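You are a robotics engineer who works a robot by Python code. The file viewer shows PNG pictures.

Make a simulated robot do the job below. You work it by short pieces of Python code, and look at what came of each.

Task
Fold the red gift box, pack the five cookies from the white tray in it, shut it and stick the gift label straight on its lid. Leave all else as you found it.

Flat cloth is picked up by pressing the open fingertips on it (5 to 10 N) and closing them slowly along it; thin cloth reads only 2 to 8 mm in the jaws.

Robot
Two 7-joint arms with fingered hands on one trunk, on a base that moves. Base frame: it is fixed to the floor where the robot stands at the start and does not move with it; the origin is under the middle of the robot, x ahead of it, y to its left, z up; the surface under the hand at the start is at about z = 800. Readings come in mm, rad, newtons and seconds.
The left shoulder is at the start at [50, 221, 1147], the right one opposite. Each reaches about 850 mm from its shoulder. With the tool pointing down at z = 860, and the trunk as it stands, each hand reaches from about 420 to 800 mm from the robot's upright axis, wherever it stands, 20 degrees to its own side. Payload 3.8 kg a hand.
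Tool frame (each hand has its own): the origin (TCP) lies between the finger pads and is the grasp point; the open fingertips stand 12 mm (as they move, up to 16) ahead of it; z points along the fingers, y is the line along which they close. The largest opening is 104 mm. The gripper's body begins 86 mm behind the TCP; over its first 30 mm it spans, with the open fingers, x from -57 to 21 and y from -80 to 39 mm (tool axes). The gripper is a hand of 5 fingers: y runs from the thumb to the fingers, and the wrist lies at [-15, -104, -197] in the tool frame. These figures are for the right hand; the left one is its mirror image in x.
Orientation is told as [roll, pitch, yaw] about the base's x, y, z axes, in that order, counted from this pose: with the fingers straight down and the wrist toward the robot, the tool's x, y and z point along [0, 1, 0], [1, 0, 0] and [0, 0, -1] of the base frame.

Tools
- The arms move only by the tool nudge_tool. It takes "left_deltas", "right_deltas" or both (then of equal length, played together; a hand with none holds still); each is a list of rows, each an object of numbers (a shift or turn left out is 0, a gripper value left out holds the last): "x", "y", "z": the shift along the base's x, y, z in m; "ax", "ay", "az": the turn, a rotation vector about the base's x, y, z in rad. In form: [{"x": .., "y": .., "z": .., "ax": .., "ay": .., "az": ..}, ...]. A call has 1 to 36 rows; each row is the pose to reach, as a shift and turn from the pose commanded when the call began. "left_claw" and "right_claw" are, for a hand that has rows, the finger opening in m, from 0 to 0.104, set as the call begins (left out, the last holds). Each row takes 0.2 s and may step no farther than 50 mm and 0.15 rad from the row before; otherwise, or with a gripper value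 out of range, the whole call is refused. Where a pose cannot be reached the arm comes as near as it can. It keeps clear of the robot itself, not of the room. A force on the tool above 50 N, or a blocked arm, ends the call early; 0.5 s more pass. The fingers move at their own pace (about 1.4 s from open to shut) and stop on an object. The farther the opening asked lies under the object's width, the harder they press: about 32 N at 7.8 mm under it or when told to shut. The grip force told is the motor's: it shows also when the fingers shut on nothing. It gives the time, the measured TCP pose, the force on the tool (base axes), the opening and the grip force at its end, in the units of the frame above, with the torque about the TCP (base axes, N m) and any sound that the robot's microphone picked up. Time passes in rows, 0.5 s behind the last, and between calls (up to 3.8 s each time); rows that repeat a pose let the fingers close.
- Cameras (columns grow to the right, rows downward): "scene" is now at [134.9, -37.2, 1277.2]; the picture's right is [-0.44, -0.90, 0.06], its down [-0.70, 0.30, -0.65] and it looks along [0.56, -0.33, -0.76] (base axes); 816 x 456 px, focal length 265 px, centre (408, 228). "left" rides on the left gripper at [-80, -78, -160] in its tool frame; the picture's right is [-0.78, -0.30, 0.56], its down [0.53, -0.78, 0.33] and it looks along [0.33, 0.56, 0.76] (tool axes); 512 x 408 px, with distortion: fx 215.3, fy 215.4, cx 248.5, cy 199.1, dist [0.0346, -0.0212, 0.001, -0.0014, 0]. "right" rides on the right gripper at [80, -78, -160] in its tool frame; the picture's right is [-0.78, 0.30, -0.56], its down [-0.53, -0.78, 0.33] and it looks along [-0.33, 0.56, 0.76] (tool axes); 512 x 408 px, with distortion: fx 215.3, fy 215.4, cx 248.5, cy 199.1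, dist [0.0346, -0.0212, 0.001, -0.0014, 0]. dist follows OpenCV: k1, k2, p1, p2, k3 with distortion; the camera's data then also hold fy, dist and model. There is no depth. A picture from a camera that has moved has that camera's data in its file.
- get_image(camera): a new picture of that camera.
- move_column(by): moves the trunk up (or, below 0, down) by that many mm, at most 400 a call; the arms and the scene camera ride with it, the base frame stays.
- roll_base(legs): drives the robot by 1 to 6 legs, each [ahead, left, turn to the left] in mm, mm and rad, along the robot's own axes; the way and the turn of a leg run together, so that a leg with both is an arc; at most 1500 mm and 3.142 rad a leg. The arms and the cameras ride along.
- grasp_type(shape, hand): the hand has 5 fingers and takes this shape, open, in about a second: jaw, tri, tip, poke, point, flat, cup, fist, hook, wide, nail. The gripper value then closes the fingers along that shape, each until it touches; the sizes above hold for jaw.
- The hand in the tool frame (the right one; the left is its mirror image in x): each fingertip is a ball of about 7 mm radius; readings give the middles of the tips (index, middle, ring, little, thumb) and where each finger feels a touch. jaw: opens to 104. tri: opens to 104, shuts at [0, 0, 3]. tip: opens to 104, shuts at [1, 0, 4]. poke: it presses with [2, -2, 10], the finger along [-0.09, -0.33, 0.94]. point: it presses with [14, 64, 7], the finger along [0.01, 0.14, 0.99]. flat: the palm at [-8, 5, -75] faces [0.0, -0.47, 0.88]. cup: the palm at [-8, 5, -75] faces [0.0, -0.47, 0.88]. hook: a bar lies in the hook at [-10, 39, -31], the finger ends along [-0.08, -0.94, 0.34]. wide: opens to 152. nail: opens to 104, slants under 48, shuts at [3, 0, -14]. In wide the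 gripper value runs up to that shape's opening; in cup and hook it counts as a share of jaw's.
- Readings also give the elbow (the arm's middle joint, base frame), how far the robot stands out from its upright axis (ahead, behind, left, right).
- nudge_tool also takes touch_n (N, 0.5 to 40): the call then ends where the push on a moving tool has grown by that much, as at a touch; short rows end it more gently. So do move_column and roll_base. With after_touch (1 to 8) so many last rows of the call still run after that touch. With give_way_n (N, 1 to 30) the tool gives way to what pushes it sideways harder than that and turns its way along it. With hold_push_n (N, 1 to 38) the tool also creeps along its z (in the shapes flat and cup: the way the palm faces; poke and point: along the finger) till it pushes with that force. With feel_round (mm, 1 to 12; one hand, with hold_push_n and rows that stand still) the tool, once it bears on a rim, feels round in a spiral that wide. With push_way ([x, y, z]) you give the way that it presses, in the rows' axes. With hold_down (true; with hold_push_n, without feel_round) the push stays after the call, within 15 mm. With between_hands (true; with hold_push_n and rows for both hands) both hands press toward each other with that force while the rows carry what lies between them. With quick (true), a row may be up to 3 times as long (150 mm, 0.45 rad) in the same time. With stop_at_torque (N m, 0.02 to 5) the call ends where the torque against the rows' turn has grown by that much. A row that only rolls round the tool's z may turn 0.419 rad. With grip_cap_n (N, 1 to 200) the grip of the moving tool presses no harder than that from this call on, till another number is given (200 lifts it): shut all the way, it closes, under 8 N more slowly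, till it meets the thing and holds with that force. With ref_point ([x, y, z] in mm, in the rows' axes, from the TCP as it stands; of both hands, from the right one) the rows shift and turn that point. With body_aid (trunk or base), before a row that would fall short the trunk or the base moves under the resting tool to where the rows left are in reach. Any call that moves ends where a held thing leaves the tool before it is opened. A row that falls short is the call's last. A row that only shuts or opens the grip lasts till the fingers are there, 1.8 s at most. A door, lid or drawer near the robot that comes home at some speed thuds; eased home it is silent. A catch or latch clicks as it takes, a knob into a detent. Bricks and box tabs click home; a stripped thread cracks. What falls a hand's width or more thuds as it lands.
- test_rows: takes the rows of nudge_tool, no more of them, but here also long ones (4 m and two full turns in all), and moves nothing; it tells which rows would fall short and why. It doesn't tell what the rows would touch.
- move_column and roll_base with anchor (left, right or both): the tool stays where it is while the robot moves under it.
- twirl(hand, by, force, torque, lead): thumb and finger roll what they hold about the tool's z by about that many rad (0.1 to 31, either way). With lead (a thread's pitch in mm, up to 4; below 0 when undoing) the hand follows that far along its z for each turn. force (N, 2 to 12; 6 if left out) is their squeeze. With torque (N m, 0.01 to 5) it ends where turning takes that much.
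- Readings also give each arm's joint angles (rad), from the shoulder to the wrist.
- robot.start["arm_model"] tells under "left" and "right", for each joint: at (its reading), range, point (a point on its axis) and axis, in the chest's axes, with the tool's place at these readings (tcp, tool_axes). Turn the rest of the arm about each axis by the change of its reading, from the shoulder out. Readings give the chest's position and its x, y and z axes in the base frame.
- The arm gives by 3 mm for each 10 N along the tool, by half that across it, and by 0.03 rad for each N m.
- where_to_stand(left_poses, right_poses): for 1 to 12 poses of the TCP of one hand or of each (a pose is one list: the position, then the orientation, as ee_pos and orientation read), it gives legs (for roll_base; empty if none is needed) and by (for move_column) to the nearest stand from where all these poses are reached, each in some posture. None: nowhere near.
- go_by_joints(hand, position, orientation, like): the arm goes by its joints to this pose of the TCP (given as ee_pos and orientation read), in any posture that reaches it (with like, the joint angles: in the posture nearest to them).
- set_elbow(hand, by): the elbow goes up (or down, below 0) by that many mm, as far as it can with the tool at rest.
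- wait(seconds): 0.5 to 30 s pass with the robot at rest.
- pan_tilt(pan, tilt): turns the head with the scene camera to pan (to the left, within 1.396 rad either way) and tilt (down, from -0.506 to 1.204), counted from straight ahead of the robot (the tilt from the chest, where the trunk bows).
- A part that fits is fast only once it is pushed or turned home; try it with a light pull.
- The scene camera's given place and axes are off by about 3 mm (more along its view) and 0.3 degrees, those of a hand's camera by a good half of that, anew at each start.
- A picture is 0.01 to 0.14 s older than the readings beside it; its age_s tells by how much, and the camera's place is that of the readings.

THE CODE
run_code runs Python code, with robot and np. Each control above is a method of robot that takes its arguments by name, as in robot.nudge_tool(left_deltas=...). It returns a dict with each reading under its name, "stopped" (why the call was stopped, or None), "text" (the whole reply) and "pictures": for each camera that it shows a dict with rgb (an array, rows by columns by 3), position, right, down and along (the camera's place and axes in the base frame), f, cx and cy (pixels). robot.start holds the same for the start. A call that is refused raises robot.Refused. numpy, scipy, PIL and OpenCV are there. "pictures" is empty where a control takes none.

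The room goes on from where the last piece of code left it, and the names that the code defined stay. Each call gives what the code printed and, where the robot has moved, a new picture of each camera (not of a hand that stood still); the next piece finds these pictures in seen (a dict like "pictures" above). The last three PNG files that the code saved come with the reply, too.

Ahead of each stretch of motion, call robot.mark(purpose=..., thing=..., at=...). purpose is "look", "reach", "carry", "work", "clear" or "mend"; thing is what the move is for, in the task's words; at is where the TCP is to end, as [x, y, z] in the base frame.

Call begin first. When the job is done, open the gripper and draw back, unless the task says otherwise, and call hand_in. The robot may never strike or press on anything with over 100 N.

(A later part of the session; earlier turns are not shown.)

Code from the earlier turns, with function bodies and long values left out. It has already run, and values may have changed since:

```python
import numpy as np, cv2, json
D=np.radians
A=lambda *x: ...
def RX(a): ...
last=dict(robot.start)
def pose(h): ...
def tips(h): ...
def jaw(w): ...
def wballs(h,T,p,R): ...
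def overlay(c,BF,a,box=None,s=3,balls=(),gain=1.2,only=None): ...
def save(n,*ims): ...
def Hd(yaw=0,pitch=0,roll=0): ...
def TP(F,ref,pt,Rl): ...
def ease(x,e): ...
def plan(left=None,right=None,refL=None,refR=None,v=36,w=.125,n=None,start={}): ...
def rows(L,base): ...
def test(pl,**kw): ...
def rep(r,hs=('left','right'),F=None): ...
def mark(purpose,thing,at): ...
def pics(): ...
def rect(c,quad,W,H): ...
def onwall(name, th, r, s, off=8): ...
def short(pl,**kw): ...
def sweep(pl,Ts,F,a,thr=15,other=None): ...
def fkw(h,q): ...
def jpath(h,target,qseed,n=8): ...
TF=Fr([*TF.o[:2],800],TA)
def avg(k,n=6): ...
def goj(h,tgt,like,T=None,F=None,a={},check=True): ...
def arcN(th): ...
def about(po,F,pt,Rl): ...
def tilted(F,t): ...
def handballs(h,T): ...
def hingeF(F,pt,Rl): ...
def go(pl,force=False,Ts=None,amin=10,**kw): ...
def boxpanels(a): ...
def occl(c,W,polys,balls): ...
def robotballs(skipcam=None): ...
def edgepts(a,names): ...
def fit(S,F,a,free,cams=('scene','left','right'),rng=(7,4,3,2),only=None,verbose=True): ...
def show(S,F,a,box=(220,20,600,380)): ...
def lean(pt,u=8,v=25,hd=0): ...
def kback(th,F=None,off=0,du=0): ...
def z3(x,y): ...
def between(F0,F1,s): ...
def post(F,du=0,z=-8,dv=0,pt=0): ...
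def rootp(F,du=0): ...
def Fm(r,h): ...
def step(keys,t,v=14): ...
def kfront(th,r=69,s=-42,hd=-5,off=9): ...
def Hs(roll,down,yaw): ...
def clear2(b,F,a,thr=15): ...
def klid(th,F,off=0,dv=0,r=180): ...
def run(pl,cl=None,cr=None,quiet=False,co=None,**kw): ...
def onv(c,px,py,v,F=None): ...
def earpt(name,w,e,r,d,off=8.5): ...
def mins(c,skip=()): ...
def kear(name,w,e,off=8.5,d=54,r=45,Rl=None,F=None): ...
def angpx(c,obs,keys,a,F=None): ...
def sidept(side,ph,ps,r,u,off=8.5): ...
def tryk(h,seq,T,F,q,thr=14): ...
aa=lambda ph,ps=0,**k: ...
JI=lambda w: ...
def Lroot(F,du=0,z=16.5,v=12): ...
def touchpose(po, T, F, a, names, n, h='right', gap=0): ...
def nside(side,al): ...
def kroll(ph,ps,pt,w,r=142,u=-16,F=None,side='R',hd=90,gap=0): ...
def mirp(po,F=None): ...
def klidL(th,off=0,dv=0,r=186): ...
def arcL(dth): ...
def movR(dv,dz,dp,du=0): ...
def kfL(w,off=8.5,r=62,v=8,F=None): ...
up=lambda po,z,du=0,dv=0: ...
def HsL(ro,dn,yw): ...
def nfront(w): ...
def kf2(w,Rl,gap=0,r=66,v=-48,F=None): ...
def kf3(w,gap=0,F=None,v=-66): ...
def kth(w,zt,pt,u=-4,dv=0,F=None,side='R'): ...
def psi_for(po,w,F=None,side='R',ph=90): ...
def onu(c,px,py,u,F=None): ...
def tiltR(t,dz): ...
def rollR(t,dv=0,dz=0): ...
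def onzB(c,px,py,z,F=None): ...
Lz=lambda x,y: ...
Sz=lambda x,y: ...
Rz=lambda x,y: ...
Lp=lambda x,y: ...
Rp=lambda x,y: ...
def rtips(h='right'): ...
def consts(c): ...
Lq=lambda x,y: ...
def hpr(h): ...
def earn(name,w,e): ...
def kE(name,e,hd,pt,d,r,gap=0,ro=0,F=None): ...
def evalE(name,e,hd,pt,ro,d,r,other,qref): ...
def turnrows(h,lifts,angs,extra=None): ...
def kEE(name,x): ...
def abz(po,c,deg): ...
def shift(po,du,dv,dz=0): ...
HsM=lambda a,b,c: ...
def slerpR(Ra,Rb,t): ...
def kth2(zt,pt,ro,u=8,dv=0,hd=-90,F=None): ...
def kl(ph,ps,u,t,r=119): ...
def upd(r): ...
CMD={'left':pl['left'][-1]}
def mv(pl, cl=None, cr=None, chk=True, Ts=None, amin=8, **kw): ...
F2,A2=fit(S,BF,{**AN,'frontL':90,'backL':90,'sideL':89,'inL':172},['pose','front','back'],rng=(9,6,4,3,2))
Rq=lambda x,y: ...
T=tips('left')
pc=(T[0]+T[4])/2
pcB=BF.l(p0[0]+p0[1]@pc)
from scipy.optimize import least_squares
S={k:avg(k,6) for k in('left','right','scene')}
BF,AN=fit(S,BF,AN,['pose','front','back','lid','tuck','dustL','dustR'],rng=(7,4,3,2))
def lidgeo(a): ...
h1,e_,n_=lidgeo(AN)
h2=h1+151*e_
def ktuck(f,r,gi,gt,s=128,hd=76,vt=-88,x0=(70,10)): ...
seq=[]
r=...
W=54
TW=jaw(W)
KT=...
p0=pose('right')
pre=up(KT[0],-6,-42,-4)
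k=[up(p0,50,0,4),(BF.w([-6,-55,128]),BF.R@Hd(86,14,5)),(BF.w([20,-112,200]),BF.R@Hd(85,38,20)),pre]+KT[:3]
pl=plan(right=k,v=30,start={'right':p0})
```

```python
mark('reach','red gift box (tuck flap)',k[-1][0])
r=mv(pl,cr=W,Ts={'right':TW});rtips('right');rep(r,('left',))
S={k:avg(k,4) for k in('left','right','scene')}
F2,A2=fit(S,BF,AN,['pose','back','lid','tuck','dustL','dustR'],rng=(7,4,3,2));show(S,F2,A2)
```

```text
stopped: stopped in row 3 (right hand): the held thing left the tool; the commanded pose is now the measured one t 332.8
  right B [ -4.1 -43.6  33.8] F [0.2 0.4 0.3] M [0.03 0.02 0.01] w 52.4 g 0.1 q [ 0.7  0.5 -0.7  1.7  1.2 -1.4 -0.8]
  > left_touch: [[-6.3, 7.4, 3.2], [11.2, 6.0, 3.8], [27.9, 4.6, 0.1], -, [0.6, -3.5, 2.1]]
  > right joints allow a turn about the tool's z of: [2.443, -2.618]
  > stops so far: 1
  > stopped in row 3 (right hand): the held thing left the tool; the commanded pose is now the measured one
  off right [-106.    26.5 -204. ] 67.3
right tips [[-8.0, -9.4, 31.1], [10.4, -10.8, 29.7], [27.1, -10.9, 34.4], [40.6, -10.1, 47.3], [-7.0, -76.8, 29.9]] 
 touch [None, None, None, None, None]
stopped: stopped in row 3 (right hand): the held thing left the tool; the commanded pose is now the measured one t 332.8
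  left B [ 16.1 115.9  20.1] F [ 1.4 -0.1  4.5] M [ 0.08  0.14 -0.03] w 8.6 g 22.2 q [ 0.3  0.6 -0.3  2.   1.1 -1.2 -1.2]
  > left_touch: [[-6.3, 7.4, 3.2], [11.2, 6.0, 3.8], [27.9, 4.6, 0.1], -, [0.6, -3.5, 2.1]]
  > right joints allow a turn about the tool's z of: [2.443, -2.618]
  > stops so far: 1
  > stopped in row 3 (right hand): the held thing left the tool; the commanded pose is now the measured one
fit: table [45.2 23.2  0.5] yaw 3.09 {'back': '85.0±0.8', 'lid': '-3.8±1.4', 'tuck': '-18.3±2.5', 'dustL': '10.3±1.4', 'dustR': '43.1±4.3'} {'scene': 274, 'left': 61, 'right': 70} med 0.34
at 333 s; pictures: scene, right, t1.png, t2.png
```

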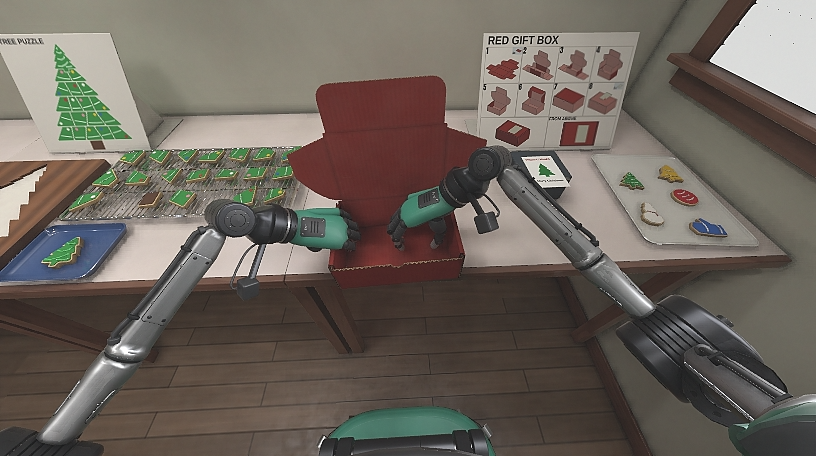

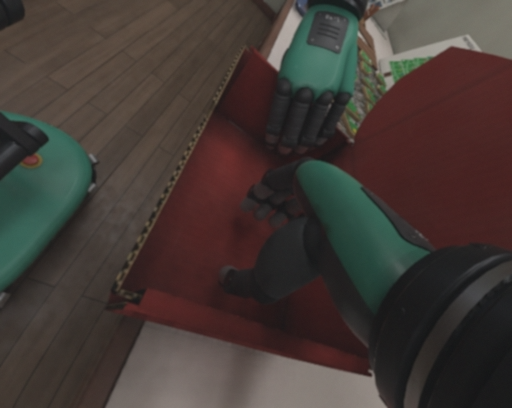

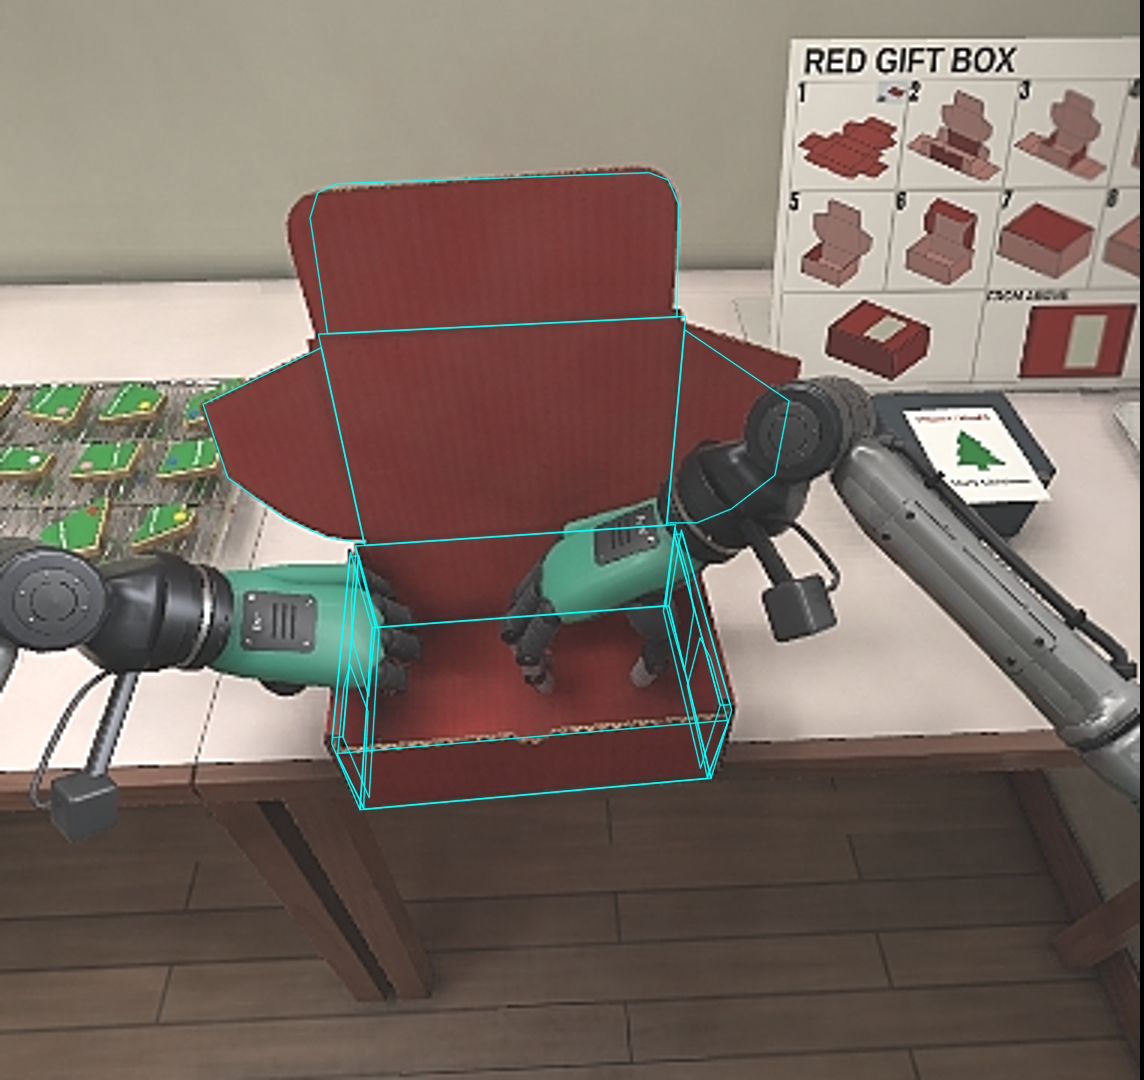

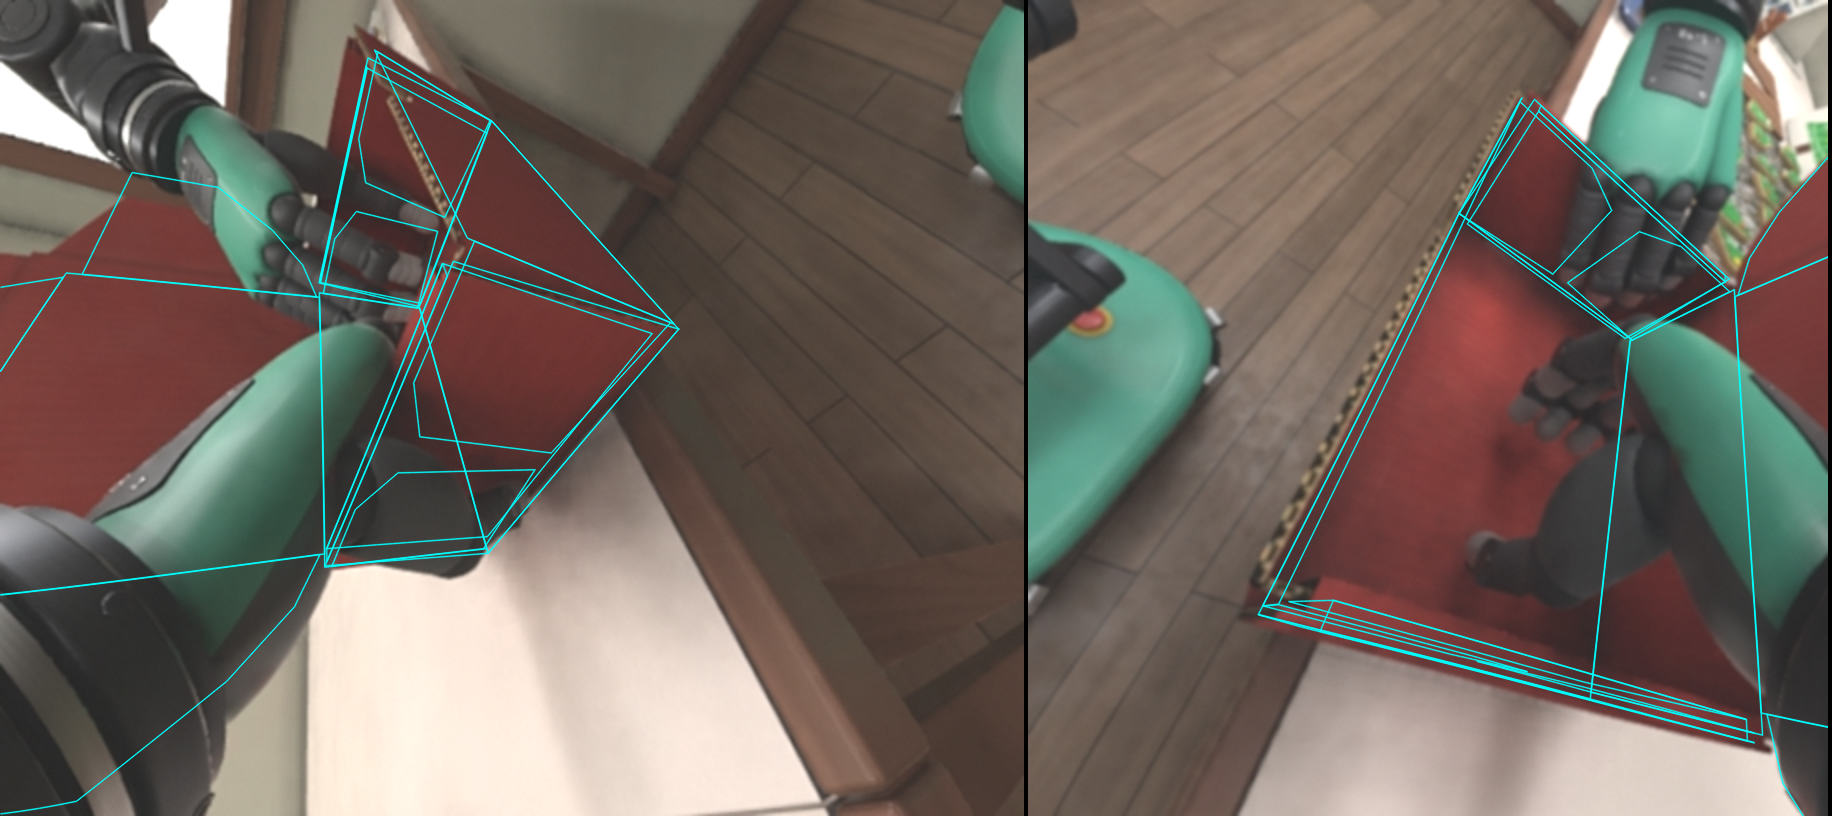

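```python
p0=pose('left');c=BF.w([10,120,0]);Rr=BF.R@RX(2.2)@BF.R.T
tg=(c+Rr@(p0[0]-c),Rr@p0[1])
mark('work','red gift box (hold it flat)',tg[0])
CMD['left']=p0;CMD['right']=pose('right')
r=mv({'left':[tg]*4},chk=False,hold_push_n=20,push_way=[0,0,-1],hold_down=True);print(hpr('left'))
S={k:avg(k,4) for k in('left','right','scene')}
F2,A2=fit(S,BF,AN,['pose','back','lid','tuck','dustL','dustR'],rng=(7,4,3,2));show(S,F2,A2)
```

```text
stopped: None t 333.7
  left B [ 14.8 115.5  20.6] F [ 2.7  1.4 20.2] M [0.15 0.34 0.02] w 8.6 g 21.8 q [ 0.3  0.6 -0.4  2.   1.1 -1.2 -1.2]
  > left_mean force: [2.72, 0.03, 17.56]
  > left_still pressing with: 20
  > left_touch: [[-5.8, 7.8, 2.9], [11.1, 6.3, 3.0], [28.6, 5.2, -0.5], [42.2, 5.5, -11.7], [1.5, -3.5, 0.6]]
  > right_mean force: [-0.19, 0.33, -0.41]
  > left joints allow a turn about the tool's z of: [3.665, -1.222]
  > stops so far: 1
(np.float64(-93.0), np.float64(2.1), np.float64(26.2))
fit: table [44.9 20.9  0.5] yaw 2.64 {'back': '88.0±0.7', 'lid': '-4.8±1.1', 'tuck': '-1.4±1.4', 'dustL': '1.6±0.9', 'dustR': '16.4±2.1'} {'scene': 321, 'left': 83, 'right': 82} med 0.38
at 334 s; pictures: scene, t1.png, t2.png
```

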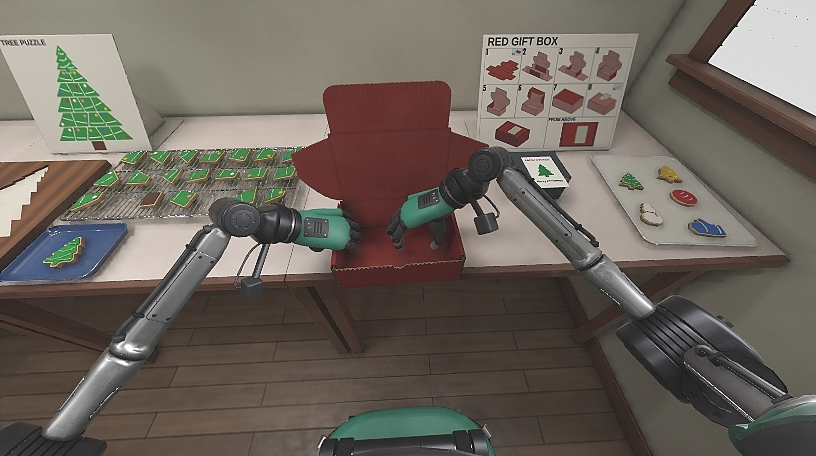

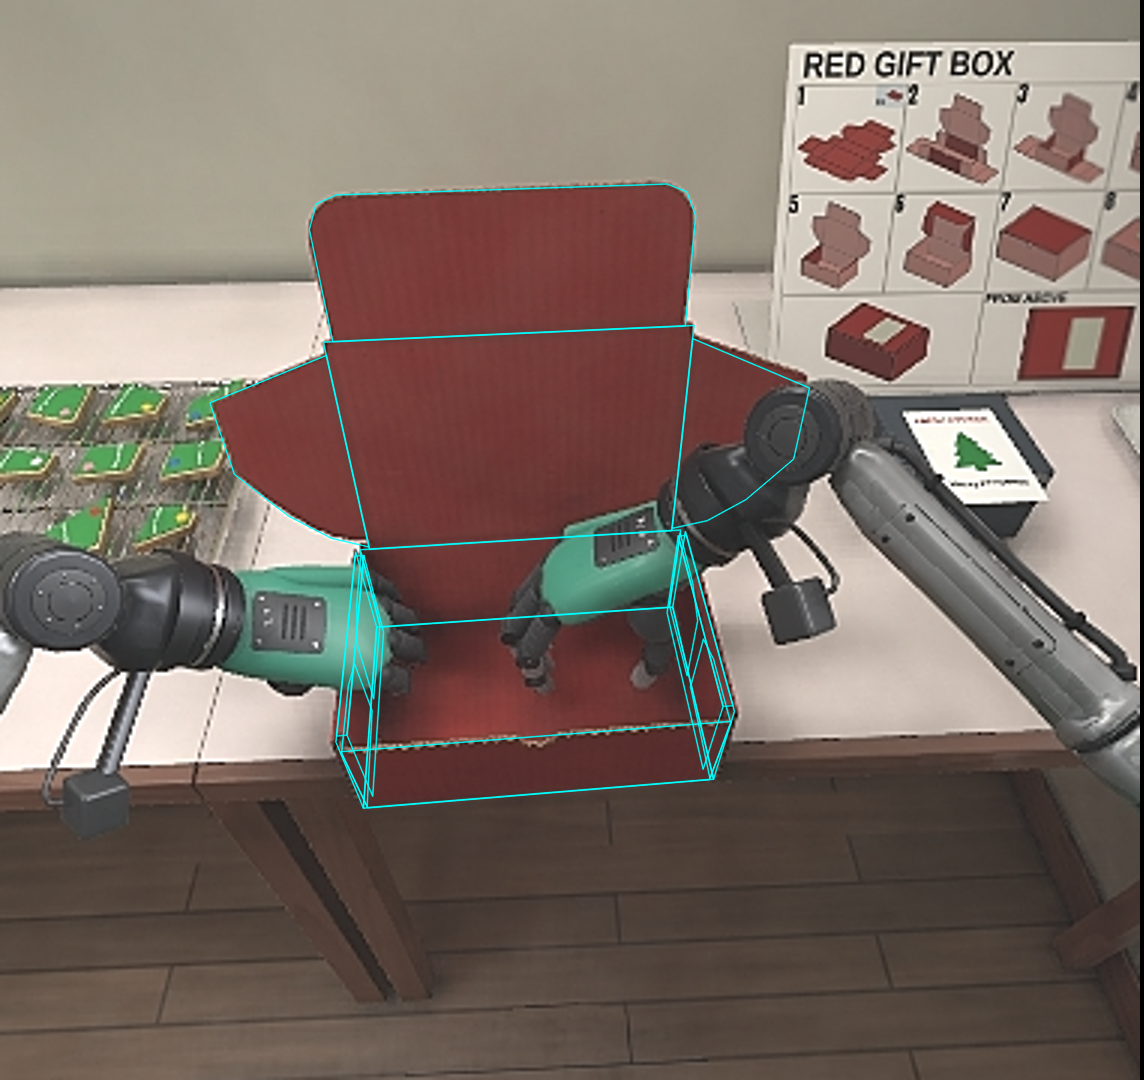

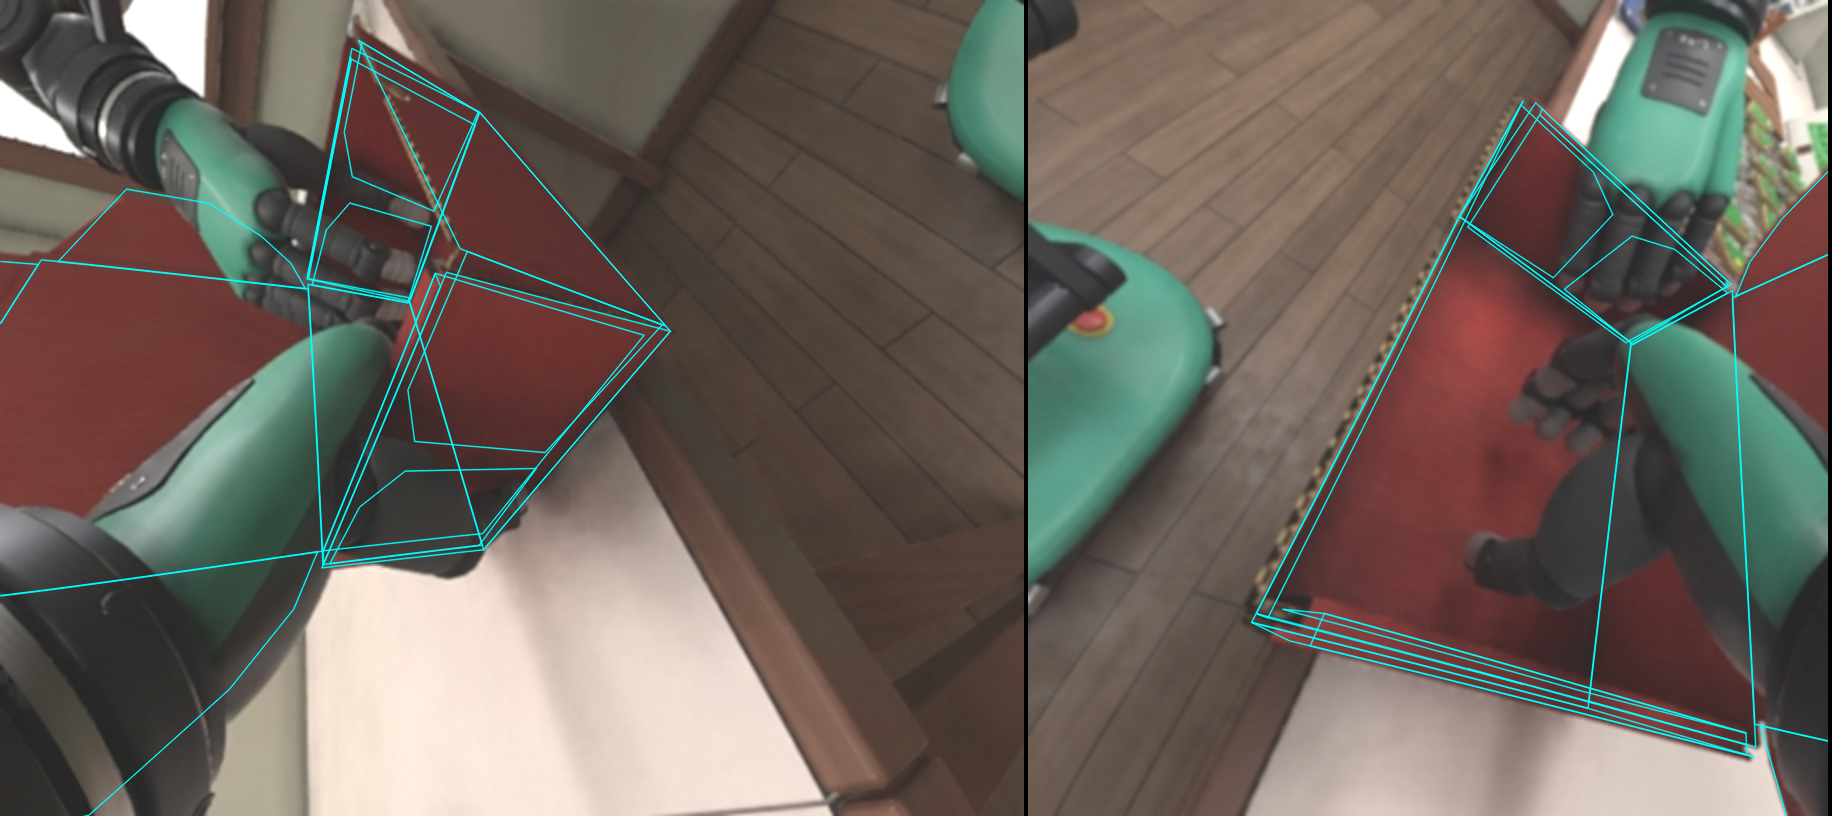

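```python
BF,AN=F2,A2;AN['dustR']=4;h1,e_,n_=lidgeo(AN);h2=h1+151*e_
KT=[ktuck(f,r_,gi,gt,hd=hd,vt=vt,s=s)[0] for f,r_,gi,gt,hd,vt,s in((0,30,11,15,84,-152,128),(0,30,10,9,84,-110,128),(0,32,6,4,84,-84,128),(8,35,0,0,83,-84,128),(28,37,0,0,81,-84,128),(52,40,0,0,78,-85,128),(76,42,0,0,76,-86,127),(100,44,0,0,74,-88,126))]
p0=pose('right');pre=up(KT[0],-6,-42,-4)
k=[up(p0,40,0,3),(BF.w([-6,-55,128]),BF.R@Hd(86,14,5)),(BF.w([20,-112,200]),BF.R@Hd(85,38,20)),pre]+KT[:3]
pl=plan(right=k,v=30)
print(sweep({'right':pl['right']},{'right':TW},BF,AN,thr=12))
mark('reach','red gift box (tuck flap)',k[-1][0])
r=mv(pl,Ts={'right':TW});rtips('right');rep(r,('left',))
S={k:avg(k,4) for k in('left','right','scene')}
F2,A2=fit(S,BF,AN,['pose','back','lid','tuck','dustL','dustR'],rng=(7,4,3,2));show(S,F2,A2)
```

```text
{'hands': (57, 'palm', 'm1', 1), 'r:lid': (2, 't2', 19), 'r:tuck': (6, 'i2', 19), 'r:dustR': (-1, 't2', 19)}
stopped: None t 338.2
  right B [101.6 -70.7 236.6] F [-0.3  0.4  0.3] M [-0.01 -0.01  0.  ] w 53.2 g 0.1 q [ 0.9  0.3 -0.1  1.2  1.9 -1.4 -0.6]
  > left_still pressing with: 20
  > left_touch: [[-6.5, 7.0, 3.2], [10.9, 5.8, 2.7], [28.6, 4.9, 1.0], [41.7, 5.6, -11.1], [1.4, -2.9, 0.3]]
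  > right_touch: [-, -, -, -, [-7.2, -40.0, -39.6]]
  > right joints allow a turn about the tool's z of: [2.967, -0.698]
  > stops so far: 1
  off right [-1.7 -0.2 -0.9] 0.6
right tips [[114.1, -52.0, 262.7], [128.8, -52.2, 251.4], [143.9, -57.0, 244.6], [158.6, -68.5, 243.6], [81.9, -83.7, 211.4]] 
 touch [None, None, None, None, [93.6, -124.7, 220.9]]
stopped: None t 338.2
  left B [ 12.7 115.8  20.4] F [ 2.6  0.8 19.5] M [0.14 0.26 0.07] w 8.8 g 22.3 q [ 0.3  0.6 -0.4  2.   1.1 -1.2 -1.2]
  > left_still pressing with: 20
  > left_touch: [[-6.5, 7.0, 3.2], [10.9, 5.8, 2.7], [28.6, 4.9, 1.0], [41.7, 5.6, -11.1], [1.4, -2.9, 0.3]]
  > right_touch: [-, -, -, -, [-7.2, -40.0, -39.6]]
  > right joints allow a turn about the tool's z of: [2.967, -0.698]
  > stops so far: 1
fit: table [43.7 20.4  0.5] yaw 2.48 {'back': '86.6±0.5', 'lid': '-3.2±0.8', 'tuck': '-4.8±2.0', 'dustL': '0.3±0.8', 'dustR': '5.1±1.3'} {'scene': 444, 'left': 123, 'right': 105} med 0.28
at 338 s; pictures: scene, right, t1.png, t2.png
```

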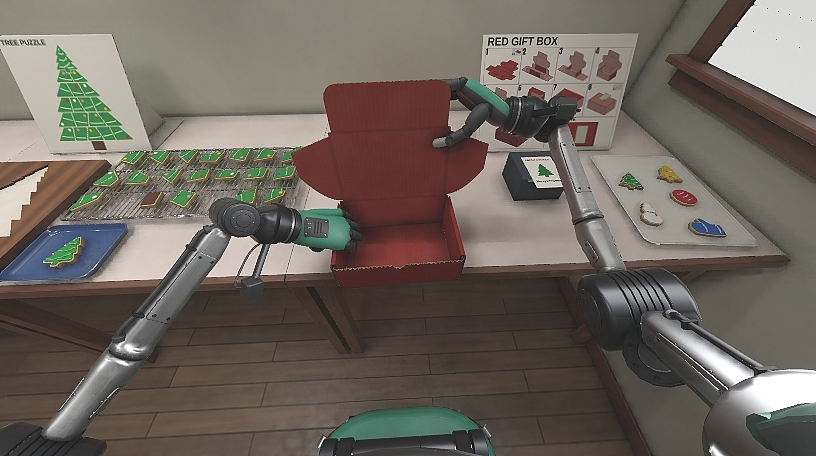

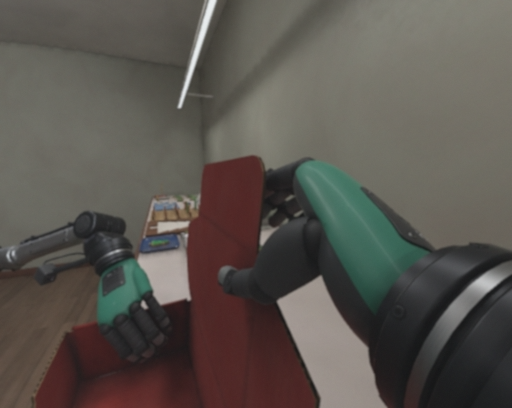

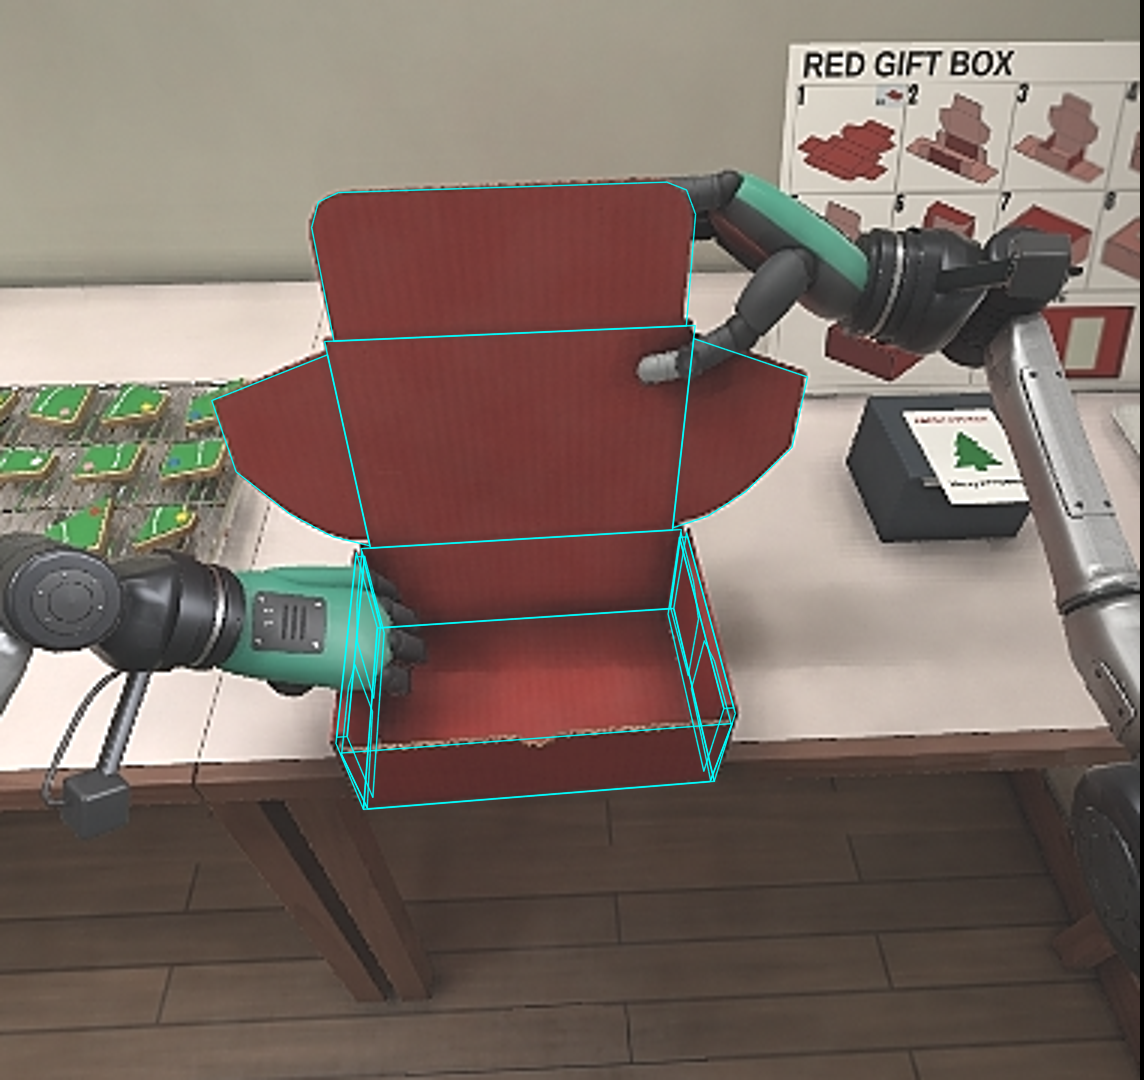

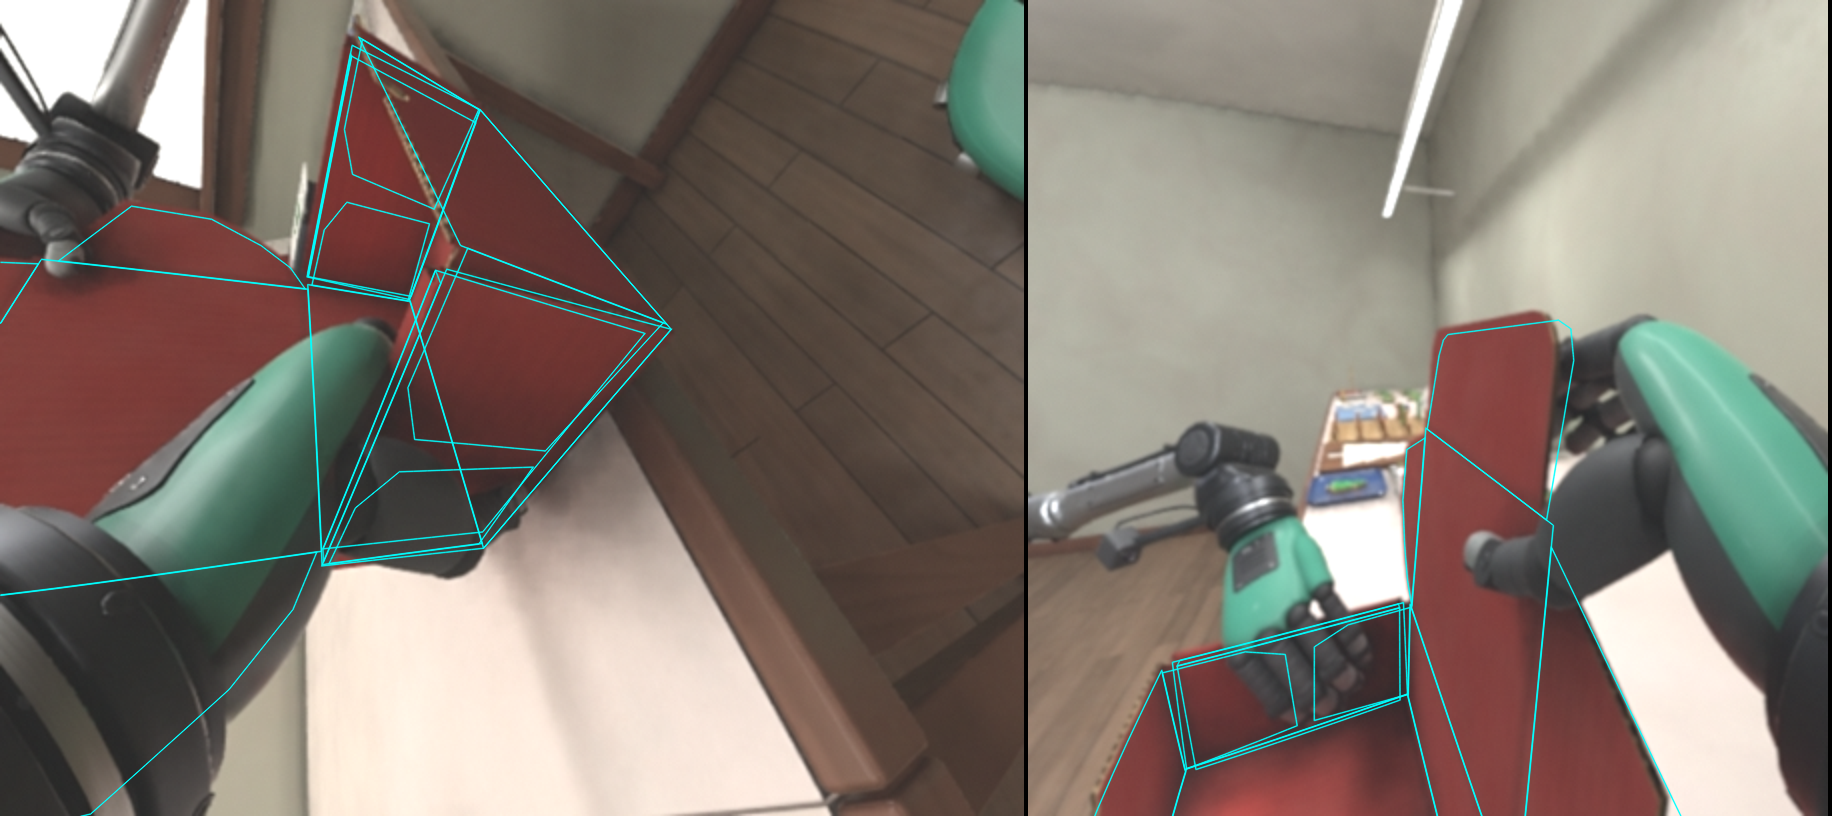

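```python
pl=plan(right=KT[3:],refR=TW[0],v=12,w=.115,start=CMD)
mark('work','red gift box (crease tuck flap)',KT[-1][0])
r=mv(pl,Ts={'right':TW});rtips('right');rep(r,('left',))
S={k:avg(k,4) for k in('left','right','scene')}
F2,A2=fit(S,BF,{**AN,'tuck':95},['pose','back','lid','tuck'],rng=(14,10,7,4,3,2));show(S,F2,A2)
```

```text
stopped: None t 341.6
  right B [ 69.9 -66.  231.3] F [-1.  -1.6  4.9] M [ 0.07  0.04 -0.01] w 54.8 g 0.0 q [ 0.5  0.3 -0.   1.8  1.7 -1.3 -1.8]
  > left_still pressing with: 20
  > left_touch: [[-5.2, 7.4, 2.5], [11.6, 4.6, 2.8], [27.3, 4.4, -0.9], -, [1.1, -3.6, 1.8]]
  > right_touch: [[10.9, 31.2, 6.3], -, -, -, [-11.7, -39.7, 9.8]]
  > right joints allow a turn about the tool's z of: [1.571, -4.189]
  > stops so far: 1
  off right [-0.3 -2.5  3.1] 0.8
right tips [[54.5, -36.7, 240.7], [65.5, -40.2, 256.2], [71.8, -45.2, 271.4], [70.4, -54.5, 287.6], [90.7, -93.1, 216.1]] 
 touch [[54.0, -36.8, 236.6], None, None, None, [100.7, -91.2, 216.3]]
stopped: None t 341.6
  left B [ 13.  115.6  20.2] F [ 3.  -2.2 20.7] M [0.5  0.33 0.4 ] w 8.7 g 22.0 q [ 0.3  0.6 -0.4  2.   1.1 -1.2 -1.2]
  > left_still pressing with: 20
  > left_touch: [[-5.2, 7.4, 2.5], [11.6, 4.6, 2.8], [27.3, 4.4, -0.9], -, [1.1, -3.6, 1.8]]
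  > right_touch: [[10.9, 31.2, 6.3], -, -, -, [-11.7, -39.7, 9.8]]
  > right joints allow a turn about the tool's z of: [1.571, -4.189]
  > stops so far: 1
fit: table [49.5 20.3  0.5] yaw 4.91 {'back': '87.8±0.4', 'lid': '-3.8±0.7', 'tuck': '92.2±0.4'} {'scene': 406, 'left': 96, 'right': 100} med 0.36
at 342 s; pictures: scene, right, t1.png, t2.png
```

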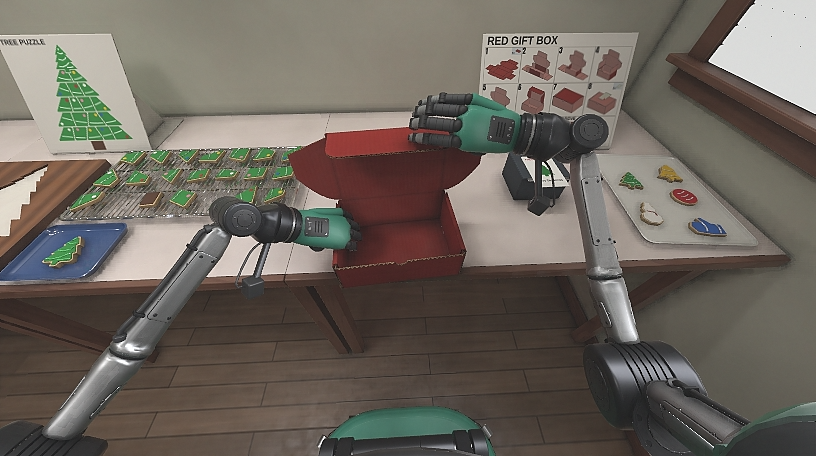

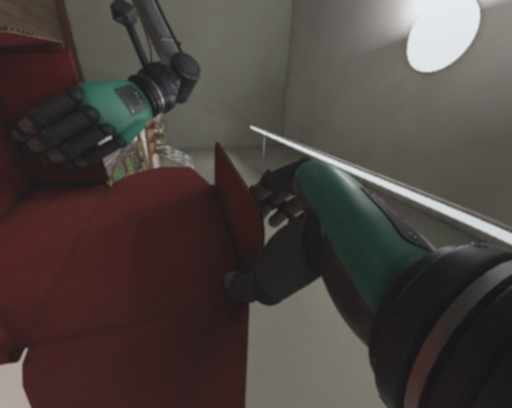

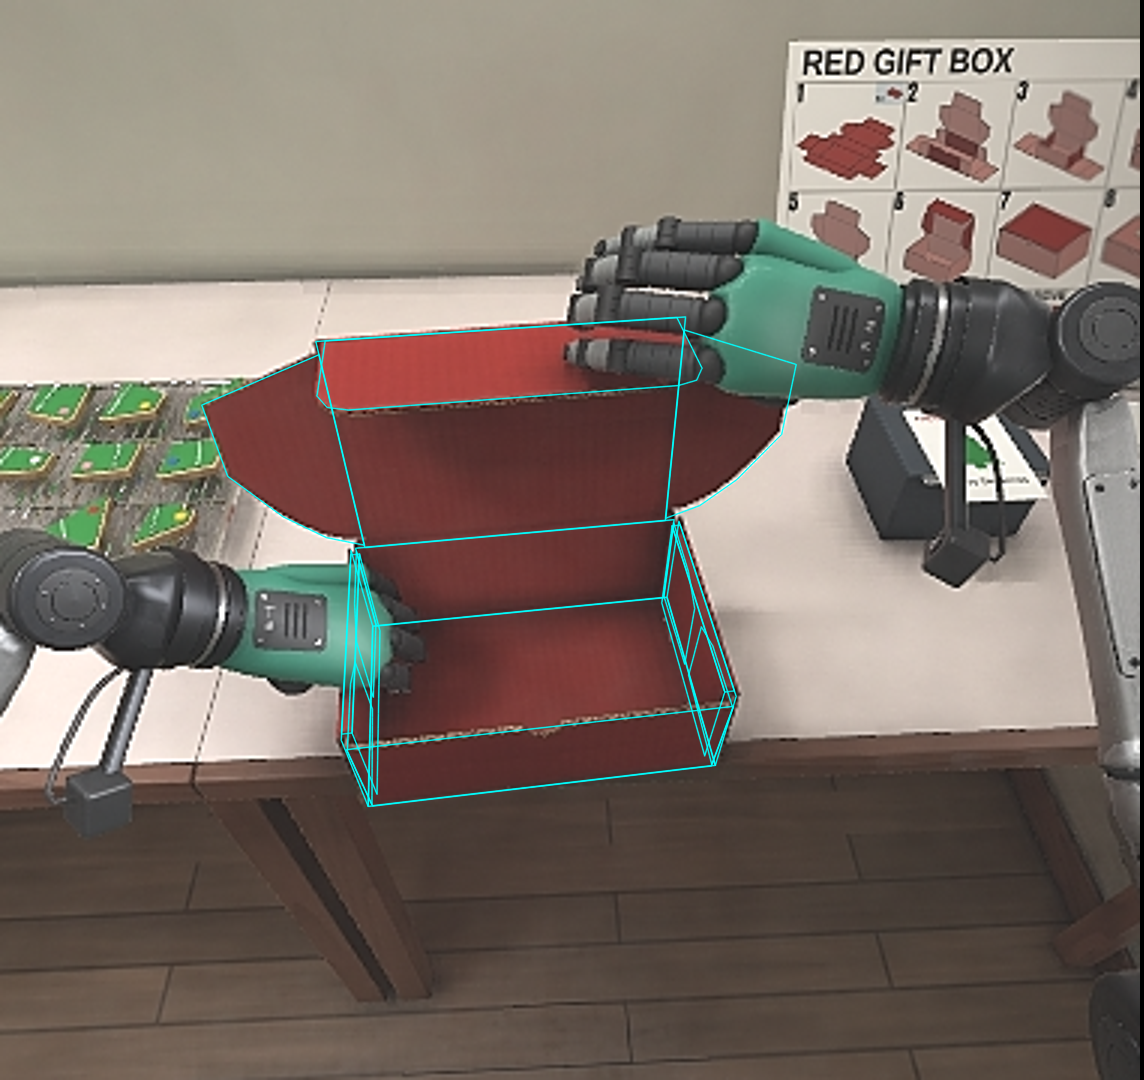

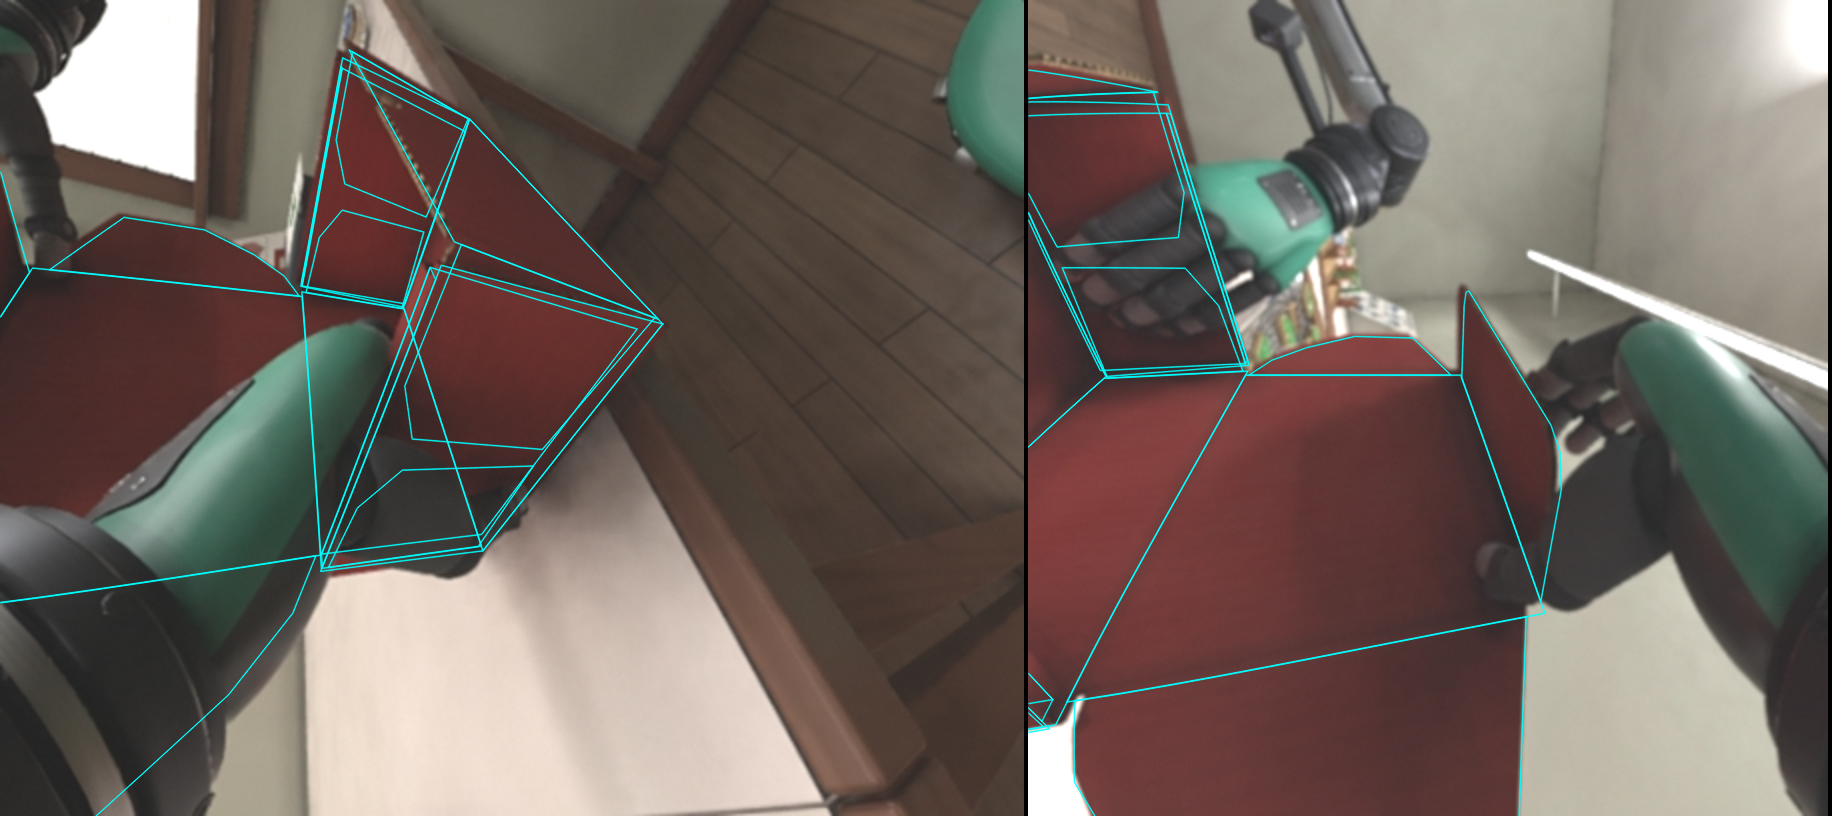

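```python
import inspect
S=pics()
save('t1.png',overlay(S['scene'],F2,A2,(0,0,816,456),2))
save('t2.png',overlay(S['left'],F2,A2,(0,0,512,408),2,gain=1.4),overlay(S['right'],F2,A2,(0,0,512,408),2,gain=1.4))
print(last['text'])
```

```text
clock: 341.6
left_ee_pos: [417.0, 12.4, 820.7]
left_orientation: [0.455, -0.021, -1.896]
left_ft_force: [2.3, -2.9, 20.7]
left_still pressing with: 20
left_moment: [0.57, 0.19, 0.4]
left_grip_width: 8.7
left_grasp_force: 22.0
left_shape: jaw
left_fingertips: [[-4.4, 11.1, 2.8], [12.3, 10.2, 3.4], [28.2, 10.0, -0.7], [42.0, 10.8, -11.7], [1.8, -8.0, 1.0]]
left_touch: [[-5.2, 7.4, 2.5], [11.6, 4.6, 2.8], [27.3, 4.4, -0.9], -, [1.1, -3.6, 1.8]]
left_joint angles: [0.339, 0.614, -0.372, 1.99, 1.07, -1.196, -1.194]
left_elbow: [163.8, 368.5, 920.2]
right_ee_pos: [425.5, -177.7, 1031.8]
right_orientation: [-1.13, -0.541, 1.842]
right_ft_force: [-1.4, -1.3, 4.9]
right_moment: [0.08, 0.02, -0.01]
right_grip_width: 54.8
right_grasp_force: 0.0
right_shape: jaw
right_fingertips: [[7.5, 33.2, 5.2], [-11.8, 33.8, 4.6], [-28.4, 35.2, 0.0], [-41.8, 37.3, -12.8], [-5.8, -36.9, 2.0]]
right_touch: [[10.9, 31.2, 6.3], -, -, -, [-11.7, -39.7, 9.8]]
right_joint angles: [0.529, 0.262, -0.04, 1.78, 1.7, -1.278, -1.847]
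right_elbow: [18.0, -295.6, 904.0]
right joints allow a turn about the tool's z of: [1.571, -4.189]
trunk travel left (down, up): [-232.0, 224.0]
robot x, y, heading: [-75.9, 42.6, -0.3]
stands out: [575.0, 364.0, 457.0, 355.0]
chest position: [-63.6, 40.1, 1158.8]
chest axes: [[0.9464, -0.295, -0.1314], [0.2977, 0.9547, 0.001], [0.1251, -0.0401, 0.9913]]
head pan, tilt: [-0.051, 0.75]
stops so far: 1
at 342 s; pictures: t1.png
```

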